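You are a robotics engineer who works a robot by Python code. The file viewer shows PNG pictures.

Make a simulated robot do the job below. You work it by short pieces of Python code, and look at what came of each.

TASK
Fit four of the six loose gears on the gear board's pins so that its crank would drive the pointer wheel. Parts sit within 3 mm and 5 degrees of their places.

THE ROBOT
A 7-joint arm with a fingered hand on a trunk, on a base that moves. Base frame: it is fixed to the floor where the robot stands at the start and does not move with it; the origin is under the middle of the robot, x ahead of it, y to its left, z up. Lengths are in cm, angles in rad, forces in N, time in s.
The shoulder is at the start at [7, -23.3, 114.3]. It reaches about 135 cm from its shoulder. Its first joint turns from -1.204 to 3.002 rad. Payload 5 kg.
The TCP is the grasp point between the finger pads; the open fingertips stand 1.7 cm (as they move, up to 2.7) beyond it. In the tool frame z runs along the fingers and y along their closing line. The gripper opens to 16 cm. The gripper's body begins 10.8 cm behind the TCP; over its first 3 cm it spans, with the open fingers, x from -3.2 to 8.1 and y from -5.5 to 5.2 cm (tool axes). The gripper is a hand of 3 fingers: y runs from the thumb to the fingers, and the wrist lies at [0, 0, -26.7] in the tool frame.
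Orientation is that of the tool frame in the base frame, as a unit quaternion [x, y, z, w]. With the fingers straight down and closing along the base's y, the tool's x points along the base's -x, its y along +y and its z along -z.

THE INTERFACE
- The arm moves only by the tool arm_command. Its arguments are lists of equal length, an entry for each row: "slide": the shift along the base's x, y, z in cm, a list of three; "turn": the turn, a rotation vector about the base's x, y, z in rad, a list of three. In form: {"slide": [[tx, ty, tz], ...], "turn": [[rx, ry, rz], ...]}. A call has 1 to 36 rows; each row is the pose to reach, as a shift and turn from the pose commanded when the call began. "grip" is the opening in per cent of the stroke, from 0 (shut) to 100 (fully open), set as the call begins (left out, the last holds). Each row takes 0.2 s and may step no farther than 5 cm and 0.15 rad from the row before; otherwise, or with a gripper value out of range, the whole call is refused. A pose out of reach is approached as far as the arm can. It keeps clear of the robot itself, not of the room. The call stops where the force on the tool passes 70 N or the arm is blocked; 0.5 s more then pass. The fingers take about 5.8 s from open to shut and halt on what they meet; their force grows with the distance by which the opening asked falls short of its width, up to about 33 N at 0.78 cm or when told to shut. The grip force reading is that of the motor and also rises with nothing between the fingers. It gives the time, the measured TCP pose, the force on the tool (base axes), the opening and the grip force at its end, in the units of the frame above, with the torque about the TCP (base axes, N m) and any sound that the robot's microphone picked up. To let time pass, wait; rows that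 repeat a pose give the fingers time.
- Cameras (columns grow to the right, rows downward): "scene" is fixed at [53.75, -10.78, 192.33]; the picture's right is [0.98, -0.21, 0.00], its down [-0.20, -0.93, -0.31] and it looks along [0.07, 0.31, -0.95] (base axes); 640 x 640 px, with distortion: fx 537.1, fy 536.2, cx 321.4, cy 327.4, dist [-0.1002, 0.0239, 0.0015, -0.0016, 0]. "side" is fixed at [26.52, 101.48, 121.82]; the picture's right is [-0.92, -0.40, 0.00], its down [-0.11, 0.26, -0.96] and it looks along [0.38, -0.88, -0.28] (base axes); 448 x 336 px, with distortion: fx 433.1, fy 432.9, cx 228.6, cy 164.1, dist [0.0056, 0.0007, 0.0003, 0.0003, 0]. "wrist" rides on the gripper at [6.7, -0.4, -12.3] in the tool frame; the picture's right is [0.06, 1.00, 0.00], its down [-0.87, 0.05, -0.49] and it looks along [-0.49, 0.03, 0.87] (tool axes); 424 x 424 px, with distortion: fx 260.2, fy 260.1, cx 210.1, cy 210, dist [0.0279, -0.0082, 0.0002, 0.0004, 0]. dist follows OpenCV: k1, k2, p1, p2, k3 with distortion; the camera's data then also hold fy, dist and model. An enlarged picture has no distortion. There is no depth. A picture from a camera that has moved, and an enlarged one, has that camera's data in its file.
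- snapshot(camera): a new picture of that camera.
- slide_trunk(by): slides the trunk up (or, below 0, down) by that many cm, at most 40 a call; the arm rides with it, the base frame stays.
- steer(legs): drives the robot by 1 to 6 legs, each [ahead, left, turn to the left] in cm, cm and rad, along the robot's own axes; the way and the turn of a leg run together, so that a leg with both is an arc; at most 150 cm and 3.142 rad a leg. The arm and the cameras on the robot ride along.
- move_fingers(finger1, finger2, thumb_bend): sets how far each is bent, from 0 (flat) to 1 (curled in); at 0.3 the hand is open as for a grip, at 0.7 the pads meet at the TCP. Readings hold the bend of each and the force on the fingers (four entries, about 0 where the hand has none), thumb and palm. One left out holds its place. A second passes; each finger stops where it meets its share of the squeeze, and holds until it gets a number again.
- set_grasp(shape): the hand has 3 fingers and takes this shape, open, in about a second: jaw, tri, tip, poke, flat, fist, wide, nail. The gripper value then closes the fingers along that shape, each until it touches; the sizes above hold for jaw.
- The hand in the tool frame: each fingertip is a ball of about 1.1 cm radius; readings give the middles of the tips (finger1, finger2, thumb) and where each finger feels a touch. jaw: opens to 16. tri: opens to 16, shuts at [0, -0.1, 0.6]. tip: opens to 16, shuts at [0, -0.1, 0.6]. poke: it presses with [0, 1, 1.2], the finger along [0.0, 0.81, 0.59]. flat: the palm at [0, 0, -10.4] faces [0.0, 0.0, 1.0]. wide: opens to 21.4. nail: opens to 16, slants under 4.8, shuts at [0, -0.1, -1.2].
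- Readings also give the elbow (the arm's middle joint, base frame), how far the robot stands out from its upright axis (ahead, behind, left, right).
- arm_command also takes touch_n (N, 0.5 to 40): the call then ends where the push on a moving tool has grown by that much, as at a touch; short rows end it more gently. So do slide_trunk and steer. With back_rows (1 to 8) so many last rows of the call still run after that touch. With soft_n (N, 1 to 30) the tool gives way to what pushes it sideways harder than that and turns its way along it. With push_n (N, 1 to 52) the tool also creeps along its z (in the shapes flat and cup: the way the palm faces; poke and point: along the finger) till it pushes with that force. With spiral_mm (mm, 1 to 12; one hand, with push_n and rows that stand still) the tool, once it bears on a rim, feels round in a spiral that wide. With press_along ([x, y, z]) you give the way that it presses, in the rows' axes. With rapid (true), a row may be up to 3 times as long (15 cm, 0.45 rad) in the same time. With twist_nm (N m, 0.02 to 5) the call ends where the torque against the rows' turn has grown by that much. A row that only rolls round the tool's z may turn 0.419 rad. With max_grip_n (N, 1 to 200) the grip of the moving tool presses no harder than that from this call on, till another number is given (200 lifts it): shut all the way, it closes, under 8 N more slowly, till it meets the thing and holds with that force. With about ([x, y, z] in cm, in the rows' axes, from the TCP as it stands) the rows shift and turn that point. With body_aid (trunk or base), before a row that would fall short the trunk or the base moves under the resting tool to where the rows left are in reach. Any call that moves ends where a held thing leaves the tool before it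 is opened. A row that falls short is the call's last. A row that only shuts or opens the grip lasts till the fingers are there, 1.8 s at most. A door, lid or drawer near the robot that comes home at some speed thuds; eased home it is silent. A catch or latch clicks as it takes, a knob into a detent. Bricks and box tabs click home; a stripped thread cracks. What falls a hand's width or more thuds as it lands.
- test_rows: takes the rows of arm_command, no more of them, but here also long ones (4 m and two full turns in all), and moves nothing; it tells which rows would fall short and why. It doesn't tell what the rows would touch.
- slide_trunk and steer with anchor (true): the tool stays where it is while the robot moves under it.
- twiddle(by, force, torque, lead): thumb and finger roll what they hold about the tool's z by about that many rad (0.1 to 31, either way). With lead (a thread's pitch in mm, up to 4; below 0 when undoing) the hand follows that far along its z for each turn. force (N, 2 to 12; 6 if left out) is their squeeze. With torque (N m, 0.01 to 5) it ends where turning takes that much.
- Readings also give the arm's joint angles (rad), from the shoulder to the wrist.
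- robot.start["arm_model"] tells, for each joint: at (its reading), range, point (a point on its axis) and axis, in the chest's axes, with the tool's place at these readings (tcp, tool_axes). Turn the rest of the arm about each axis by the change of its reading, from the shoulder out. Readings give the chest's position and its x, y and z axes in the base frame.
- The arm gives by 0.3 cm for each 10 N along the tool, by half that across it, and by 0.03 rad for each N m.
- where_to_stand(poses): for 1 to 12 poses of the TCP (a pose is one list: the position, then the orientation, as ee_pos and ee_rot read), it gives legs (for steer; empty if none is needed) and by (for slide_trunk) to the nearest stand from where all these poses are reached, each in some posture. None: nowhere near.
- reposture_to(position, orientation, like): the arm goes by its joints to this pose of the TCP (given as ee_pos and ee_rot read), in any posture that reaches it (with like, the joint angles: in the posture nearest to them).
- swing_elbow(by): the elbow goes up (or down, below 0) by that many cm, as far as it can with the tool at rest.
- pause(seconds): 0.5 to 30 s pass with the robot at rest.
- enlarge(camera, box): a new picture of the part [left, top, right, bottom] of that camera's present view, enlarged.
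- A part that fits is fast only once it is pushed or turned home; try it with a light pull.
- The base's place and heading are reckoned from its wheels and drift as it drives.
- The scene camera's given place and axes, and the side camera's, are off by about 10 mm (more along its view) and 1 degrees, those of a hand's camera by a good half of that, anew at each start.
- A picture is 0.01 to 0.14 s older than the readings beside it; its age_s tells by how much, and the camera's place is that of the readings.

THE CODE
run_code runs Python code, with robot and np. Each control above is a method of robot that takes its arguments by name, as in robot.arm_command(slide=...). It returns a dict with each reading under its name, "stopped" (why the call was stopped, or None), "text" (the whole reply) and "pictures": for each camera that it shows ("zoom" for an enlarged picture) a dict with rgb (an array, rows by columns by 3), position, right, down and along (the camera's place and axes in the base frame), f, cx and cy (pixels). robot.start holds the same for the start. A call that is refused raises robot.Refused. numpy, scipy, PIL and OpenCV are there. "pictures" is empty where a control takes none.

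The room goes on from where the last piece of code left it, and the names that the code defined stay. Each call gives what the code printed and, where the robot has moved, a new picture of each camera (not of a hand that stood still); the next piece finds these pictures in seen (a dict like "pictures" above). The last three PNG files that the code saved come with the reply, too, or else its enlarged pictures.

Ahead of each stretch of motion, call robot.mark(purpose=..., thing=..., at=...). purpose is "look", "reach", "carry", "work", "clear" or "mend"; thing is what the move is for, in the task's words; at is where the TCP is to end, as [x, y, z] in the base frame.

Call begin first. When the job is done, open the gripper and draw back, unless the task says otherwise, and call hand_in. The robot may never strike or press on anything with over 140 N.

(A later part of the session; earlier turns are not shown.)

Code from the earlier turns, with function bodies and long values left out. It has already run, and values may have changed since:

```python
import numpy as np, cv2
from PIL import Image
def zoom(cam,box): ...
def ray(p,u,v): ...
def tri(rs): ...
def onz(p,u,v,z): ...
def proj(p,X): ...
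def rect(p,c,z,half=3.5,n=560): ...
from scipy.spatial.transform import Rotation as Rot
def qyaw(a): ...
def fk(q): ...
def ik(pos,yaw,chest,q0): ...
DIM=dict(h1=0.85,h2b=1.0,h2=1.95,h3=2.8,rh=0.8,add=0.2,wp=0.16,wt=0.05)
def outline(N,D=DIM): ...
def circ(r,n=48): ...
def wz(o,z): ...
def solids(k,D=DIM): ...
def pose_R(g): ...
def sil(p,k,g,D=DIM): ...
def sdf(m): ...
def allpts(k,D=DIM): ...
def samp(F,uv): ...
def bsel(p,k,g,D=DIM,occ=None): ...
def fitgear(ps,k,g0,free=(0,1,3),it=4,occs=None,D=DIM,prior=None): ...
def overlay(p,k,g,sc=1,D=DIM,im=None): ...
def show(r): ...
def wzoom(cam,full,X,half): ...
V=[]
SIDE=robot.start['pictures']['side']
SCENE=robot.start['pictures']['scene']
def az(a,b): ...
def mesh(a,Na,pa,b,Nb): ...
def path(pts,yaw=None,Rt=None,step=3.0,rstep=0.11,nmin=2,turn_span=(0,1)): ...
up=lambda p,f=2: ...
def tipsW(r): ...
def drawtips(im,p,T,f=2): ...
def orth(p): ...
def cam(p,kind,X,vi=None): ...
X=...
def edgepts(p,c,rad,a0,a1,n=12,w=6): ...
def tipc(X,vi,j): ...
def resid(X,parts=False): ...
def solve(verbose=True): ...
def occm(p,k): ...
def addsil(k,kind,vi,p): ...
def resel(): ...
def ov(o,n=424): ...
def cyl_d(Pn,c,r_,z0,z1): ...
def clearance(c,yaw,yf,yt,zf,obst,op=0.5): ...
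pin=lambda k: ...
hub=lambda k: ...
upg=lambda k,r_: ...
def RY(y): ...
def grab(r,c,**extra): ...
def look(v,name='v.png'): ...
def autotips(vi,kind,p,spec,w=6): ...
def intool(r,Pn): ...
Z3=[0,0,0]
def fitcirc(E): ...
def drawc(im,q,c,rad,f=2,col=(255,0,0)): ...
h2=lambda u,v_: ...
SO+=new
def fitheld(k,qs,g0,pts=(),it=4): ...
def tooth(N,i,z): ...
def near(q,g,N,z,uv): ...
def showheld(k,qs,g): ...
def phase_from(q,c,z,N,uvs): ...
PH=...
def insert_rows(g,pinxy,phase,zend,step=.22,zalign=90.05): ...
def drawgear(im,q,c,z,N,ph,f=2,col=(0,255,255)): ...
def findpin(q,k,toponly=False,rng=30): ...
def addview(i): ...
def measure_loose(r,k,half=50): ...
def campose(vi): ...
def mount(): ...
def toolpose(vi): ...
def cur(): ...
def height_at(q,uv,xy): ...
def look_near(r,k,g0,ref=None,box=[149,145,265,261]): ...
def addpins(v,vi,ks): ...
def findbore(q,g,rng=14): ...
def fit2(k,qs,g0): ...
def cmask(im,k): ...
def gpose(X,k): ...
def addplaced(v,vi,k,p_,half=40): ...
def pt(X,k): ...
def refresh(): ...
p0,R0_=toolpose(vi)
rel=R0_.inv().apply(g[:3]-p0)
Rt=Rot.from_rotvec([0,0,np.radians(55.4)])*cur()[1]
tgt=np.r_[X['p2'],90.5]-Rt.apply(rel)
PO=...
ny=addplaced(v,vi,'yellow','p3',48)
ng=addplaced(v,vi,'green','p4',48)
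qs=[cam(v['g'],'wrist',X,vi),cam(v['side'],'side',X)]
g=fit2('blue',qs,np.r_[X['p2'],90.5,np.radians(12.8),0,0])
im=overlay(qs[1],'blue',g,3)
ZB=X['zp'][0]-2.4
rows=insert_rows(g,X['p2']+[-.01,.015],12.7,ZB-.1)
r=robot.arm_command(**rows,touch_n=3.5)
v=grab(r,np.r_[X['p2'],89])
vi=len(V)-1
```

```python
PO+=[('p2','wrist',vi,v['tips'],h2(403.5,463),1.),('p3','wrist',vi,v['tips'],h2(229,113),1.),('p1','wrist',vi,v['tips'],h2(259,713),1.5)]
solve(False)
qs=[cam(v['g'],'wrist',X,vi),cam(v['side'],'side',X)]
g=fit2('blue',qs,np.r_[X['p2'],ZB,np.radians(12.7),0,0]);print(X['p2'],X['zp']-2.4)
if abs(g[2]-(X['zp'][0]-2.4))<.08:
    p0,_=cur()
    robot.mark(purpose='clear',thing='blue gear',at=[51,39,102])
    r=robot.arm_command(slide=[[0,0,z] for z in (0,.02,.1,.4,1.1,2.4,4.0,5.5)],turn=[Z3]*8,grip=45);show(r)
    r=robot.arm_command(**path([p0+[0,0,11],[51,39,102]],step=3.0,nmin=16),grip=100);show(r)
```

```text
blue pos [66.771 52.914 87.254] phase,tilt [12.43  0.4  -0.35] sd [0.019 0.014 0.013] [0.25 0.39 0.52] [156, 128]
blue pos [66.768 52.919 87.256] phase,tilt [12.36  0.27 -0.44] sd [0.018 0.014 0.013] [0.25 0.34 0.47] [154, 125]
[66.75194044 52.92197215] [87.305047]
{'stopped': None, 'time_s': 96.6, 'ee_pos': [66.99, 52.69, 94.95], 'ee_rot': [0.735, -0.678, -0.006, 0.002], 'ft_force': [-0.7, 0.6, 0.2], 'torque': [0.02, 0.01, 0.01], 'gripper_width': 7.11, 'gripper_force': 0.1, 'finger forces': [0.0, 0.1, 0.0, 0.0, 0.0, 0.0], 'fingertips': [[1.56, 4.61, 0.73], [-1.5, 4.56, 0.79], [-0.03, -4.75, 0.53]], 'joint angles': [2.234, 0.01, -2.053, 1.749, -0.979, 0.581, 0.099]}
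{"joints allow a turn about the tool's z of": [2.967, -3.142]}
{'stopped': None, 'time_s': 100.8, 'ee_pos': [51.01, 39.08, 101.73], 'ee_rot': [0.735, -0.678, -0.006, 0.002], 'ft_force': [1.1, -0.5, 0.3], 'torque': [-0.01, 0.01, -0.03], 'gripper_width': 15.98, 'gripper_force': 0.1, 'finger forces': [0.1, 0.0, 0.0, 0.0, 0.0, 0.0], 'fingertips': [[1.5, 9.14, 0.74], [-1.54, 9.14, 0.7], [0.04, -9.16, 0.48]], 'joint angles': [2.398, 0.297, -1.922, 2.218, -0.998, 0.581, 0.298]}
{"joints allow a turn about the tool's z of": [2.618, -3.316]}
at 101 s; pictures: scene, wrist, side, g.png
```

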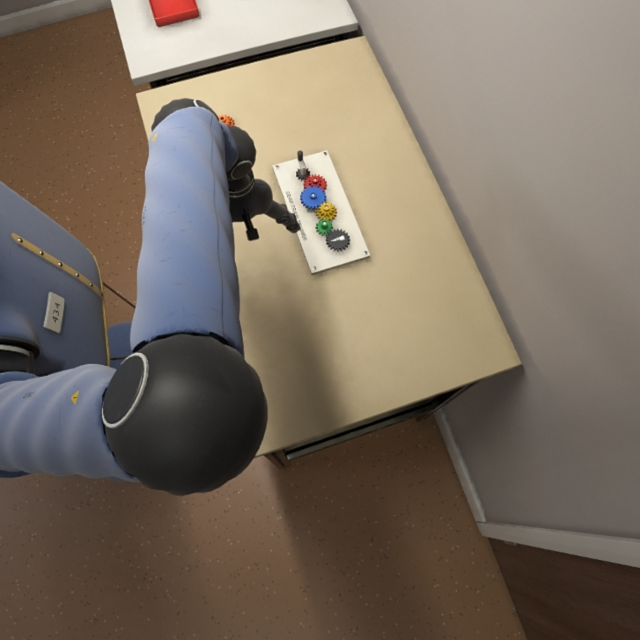

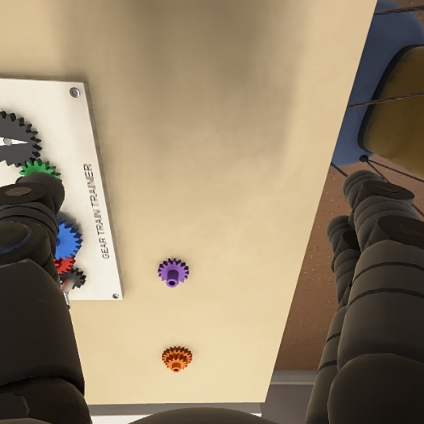

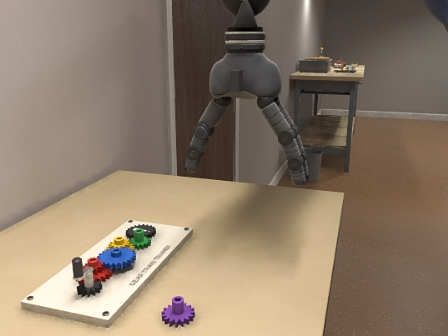

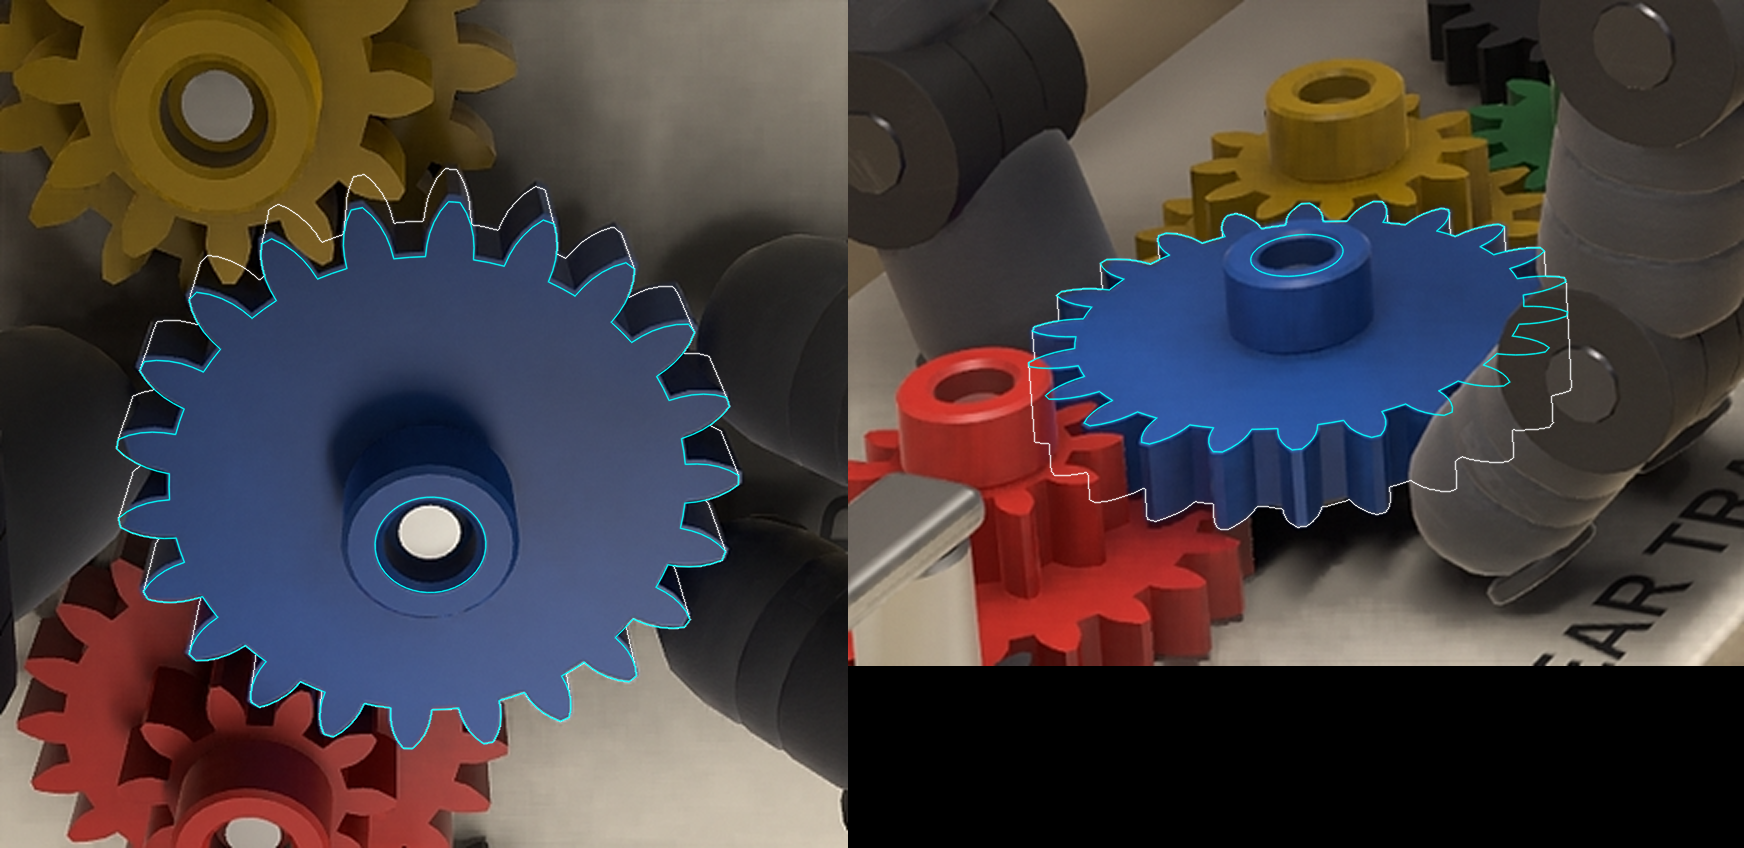

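```python
F1=zoom('scene',[268,146,378,256]);F2=zoom('side',[58,218,170,302])
Image.fromarray(np.hstack([cv2.resize(F1['rgb'],(900,900),interpolation=cv2.INTER_CUBIC),cv2.resize(F2['rgb'],(1210,900),interpolation=cv2.INTER_CUBIC)])).save('f.png')
PH['blue']=12.5;ims=[]
for k,p_ in (('red','p1'),('blue','p2'),('yellow','p3'),('green','p4')):
    c=pt(X,p_)-[0,0,1];qs=[cam(wzoom('scene',cam(SCENE,'scene',X),c,20),'scene',X),cam(wzoom('side',cam(SIDE,'side',X),c,26),'side',X)]
    g0=np.r_[X[p_],X['zp']-2.4,np.radians(PH[k]),0,0]
    T,e=tri([ray(q,*findbore(q,g0,10)) for q in qs]);print(k,'hub top off its seat (cm)',(T-g0[:3]-[0,0,DIM['h3']]).round(2),np.round(e,2))
    ims.append(cv2.resize(overlay(qs[0],k,g0),(480,480)))
Image.fromarray(np.hstack(ims)).save('o.png')
```

```text
red hub top off its seat (cm) [ 0.01  0.01 -0.  ] [0. 0.]
blue hub top off its seat (cm) [ 0.01 -0.03 -0.  ] [0.01 0.01]
yellow hub top off its seat (cm) [ 0.   -0.02 -0.01] [0.01 0.01]
green hub top off its seat (cm) [0. 0. 0.] [0.01 0.01]
at 101 s; pictures: o.png
```

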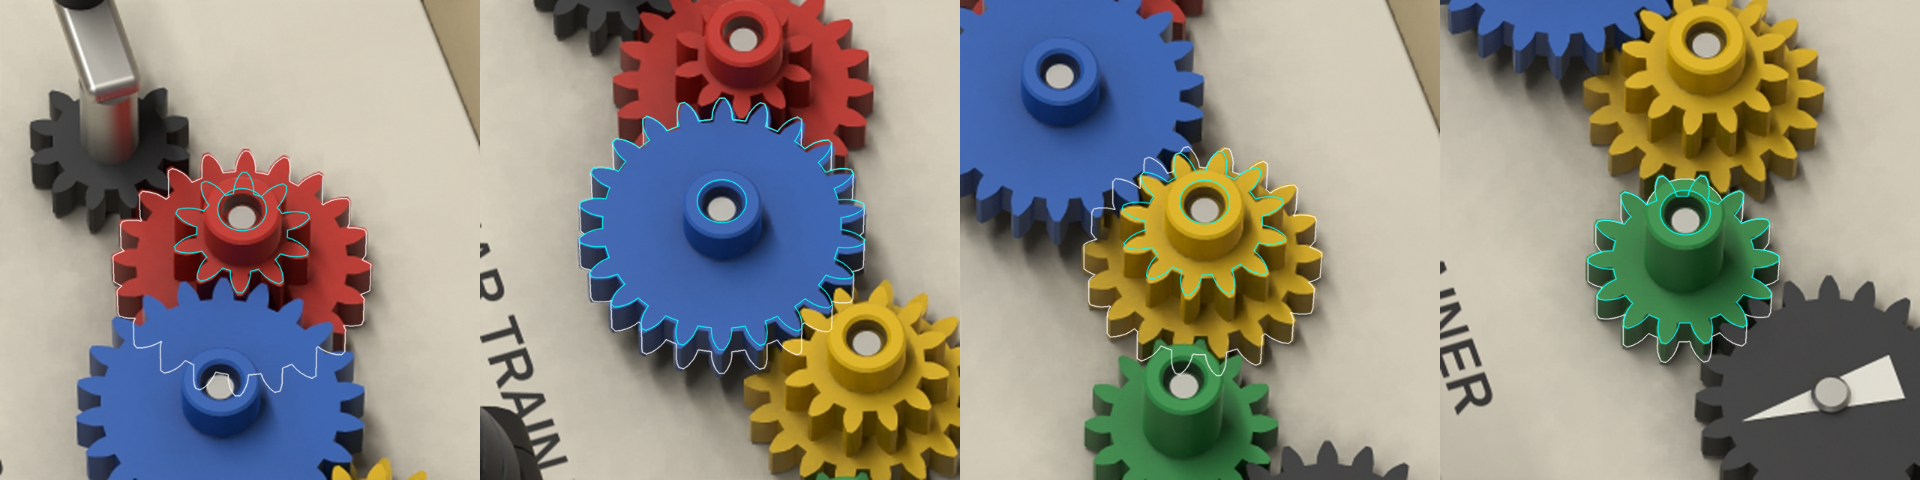

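View /workdir/runs/start0/f.png

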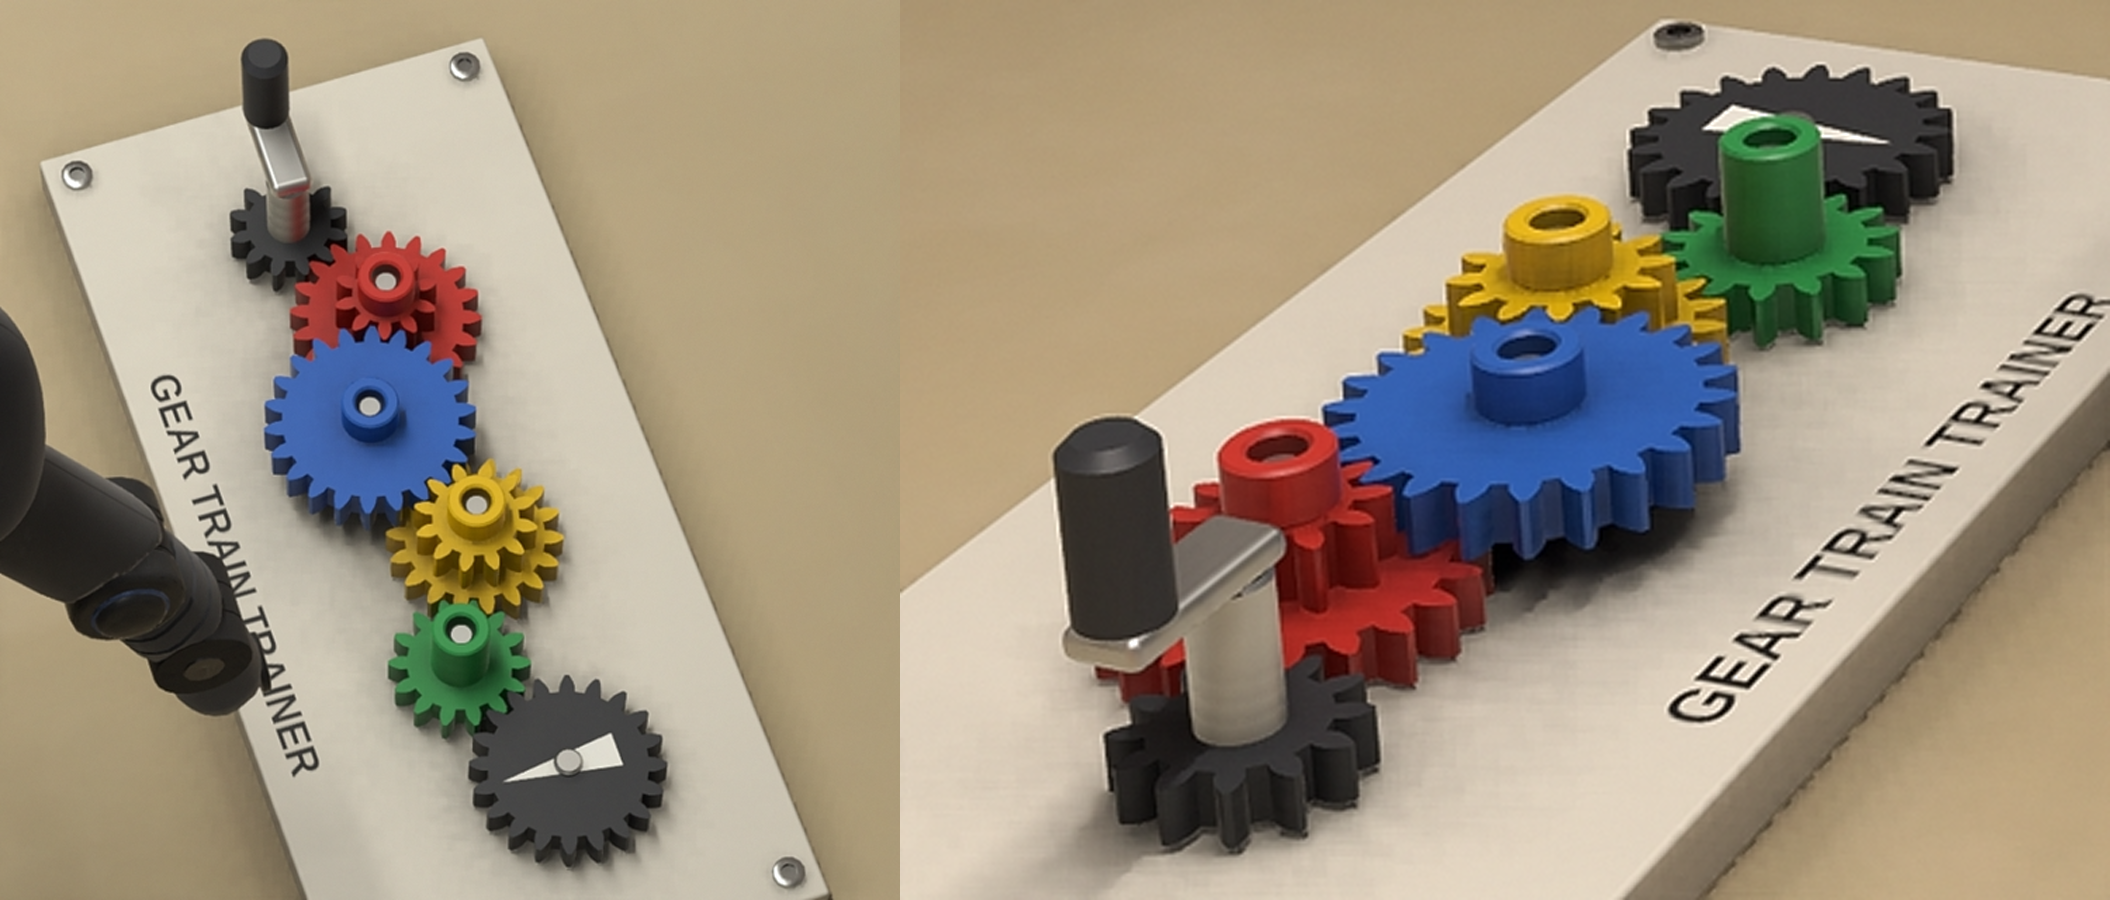

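Request:
hand_in()

```text
Handed in.
```

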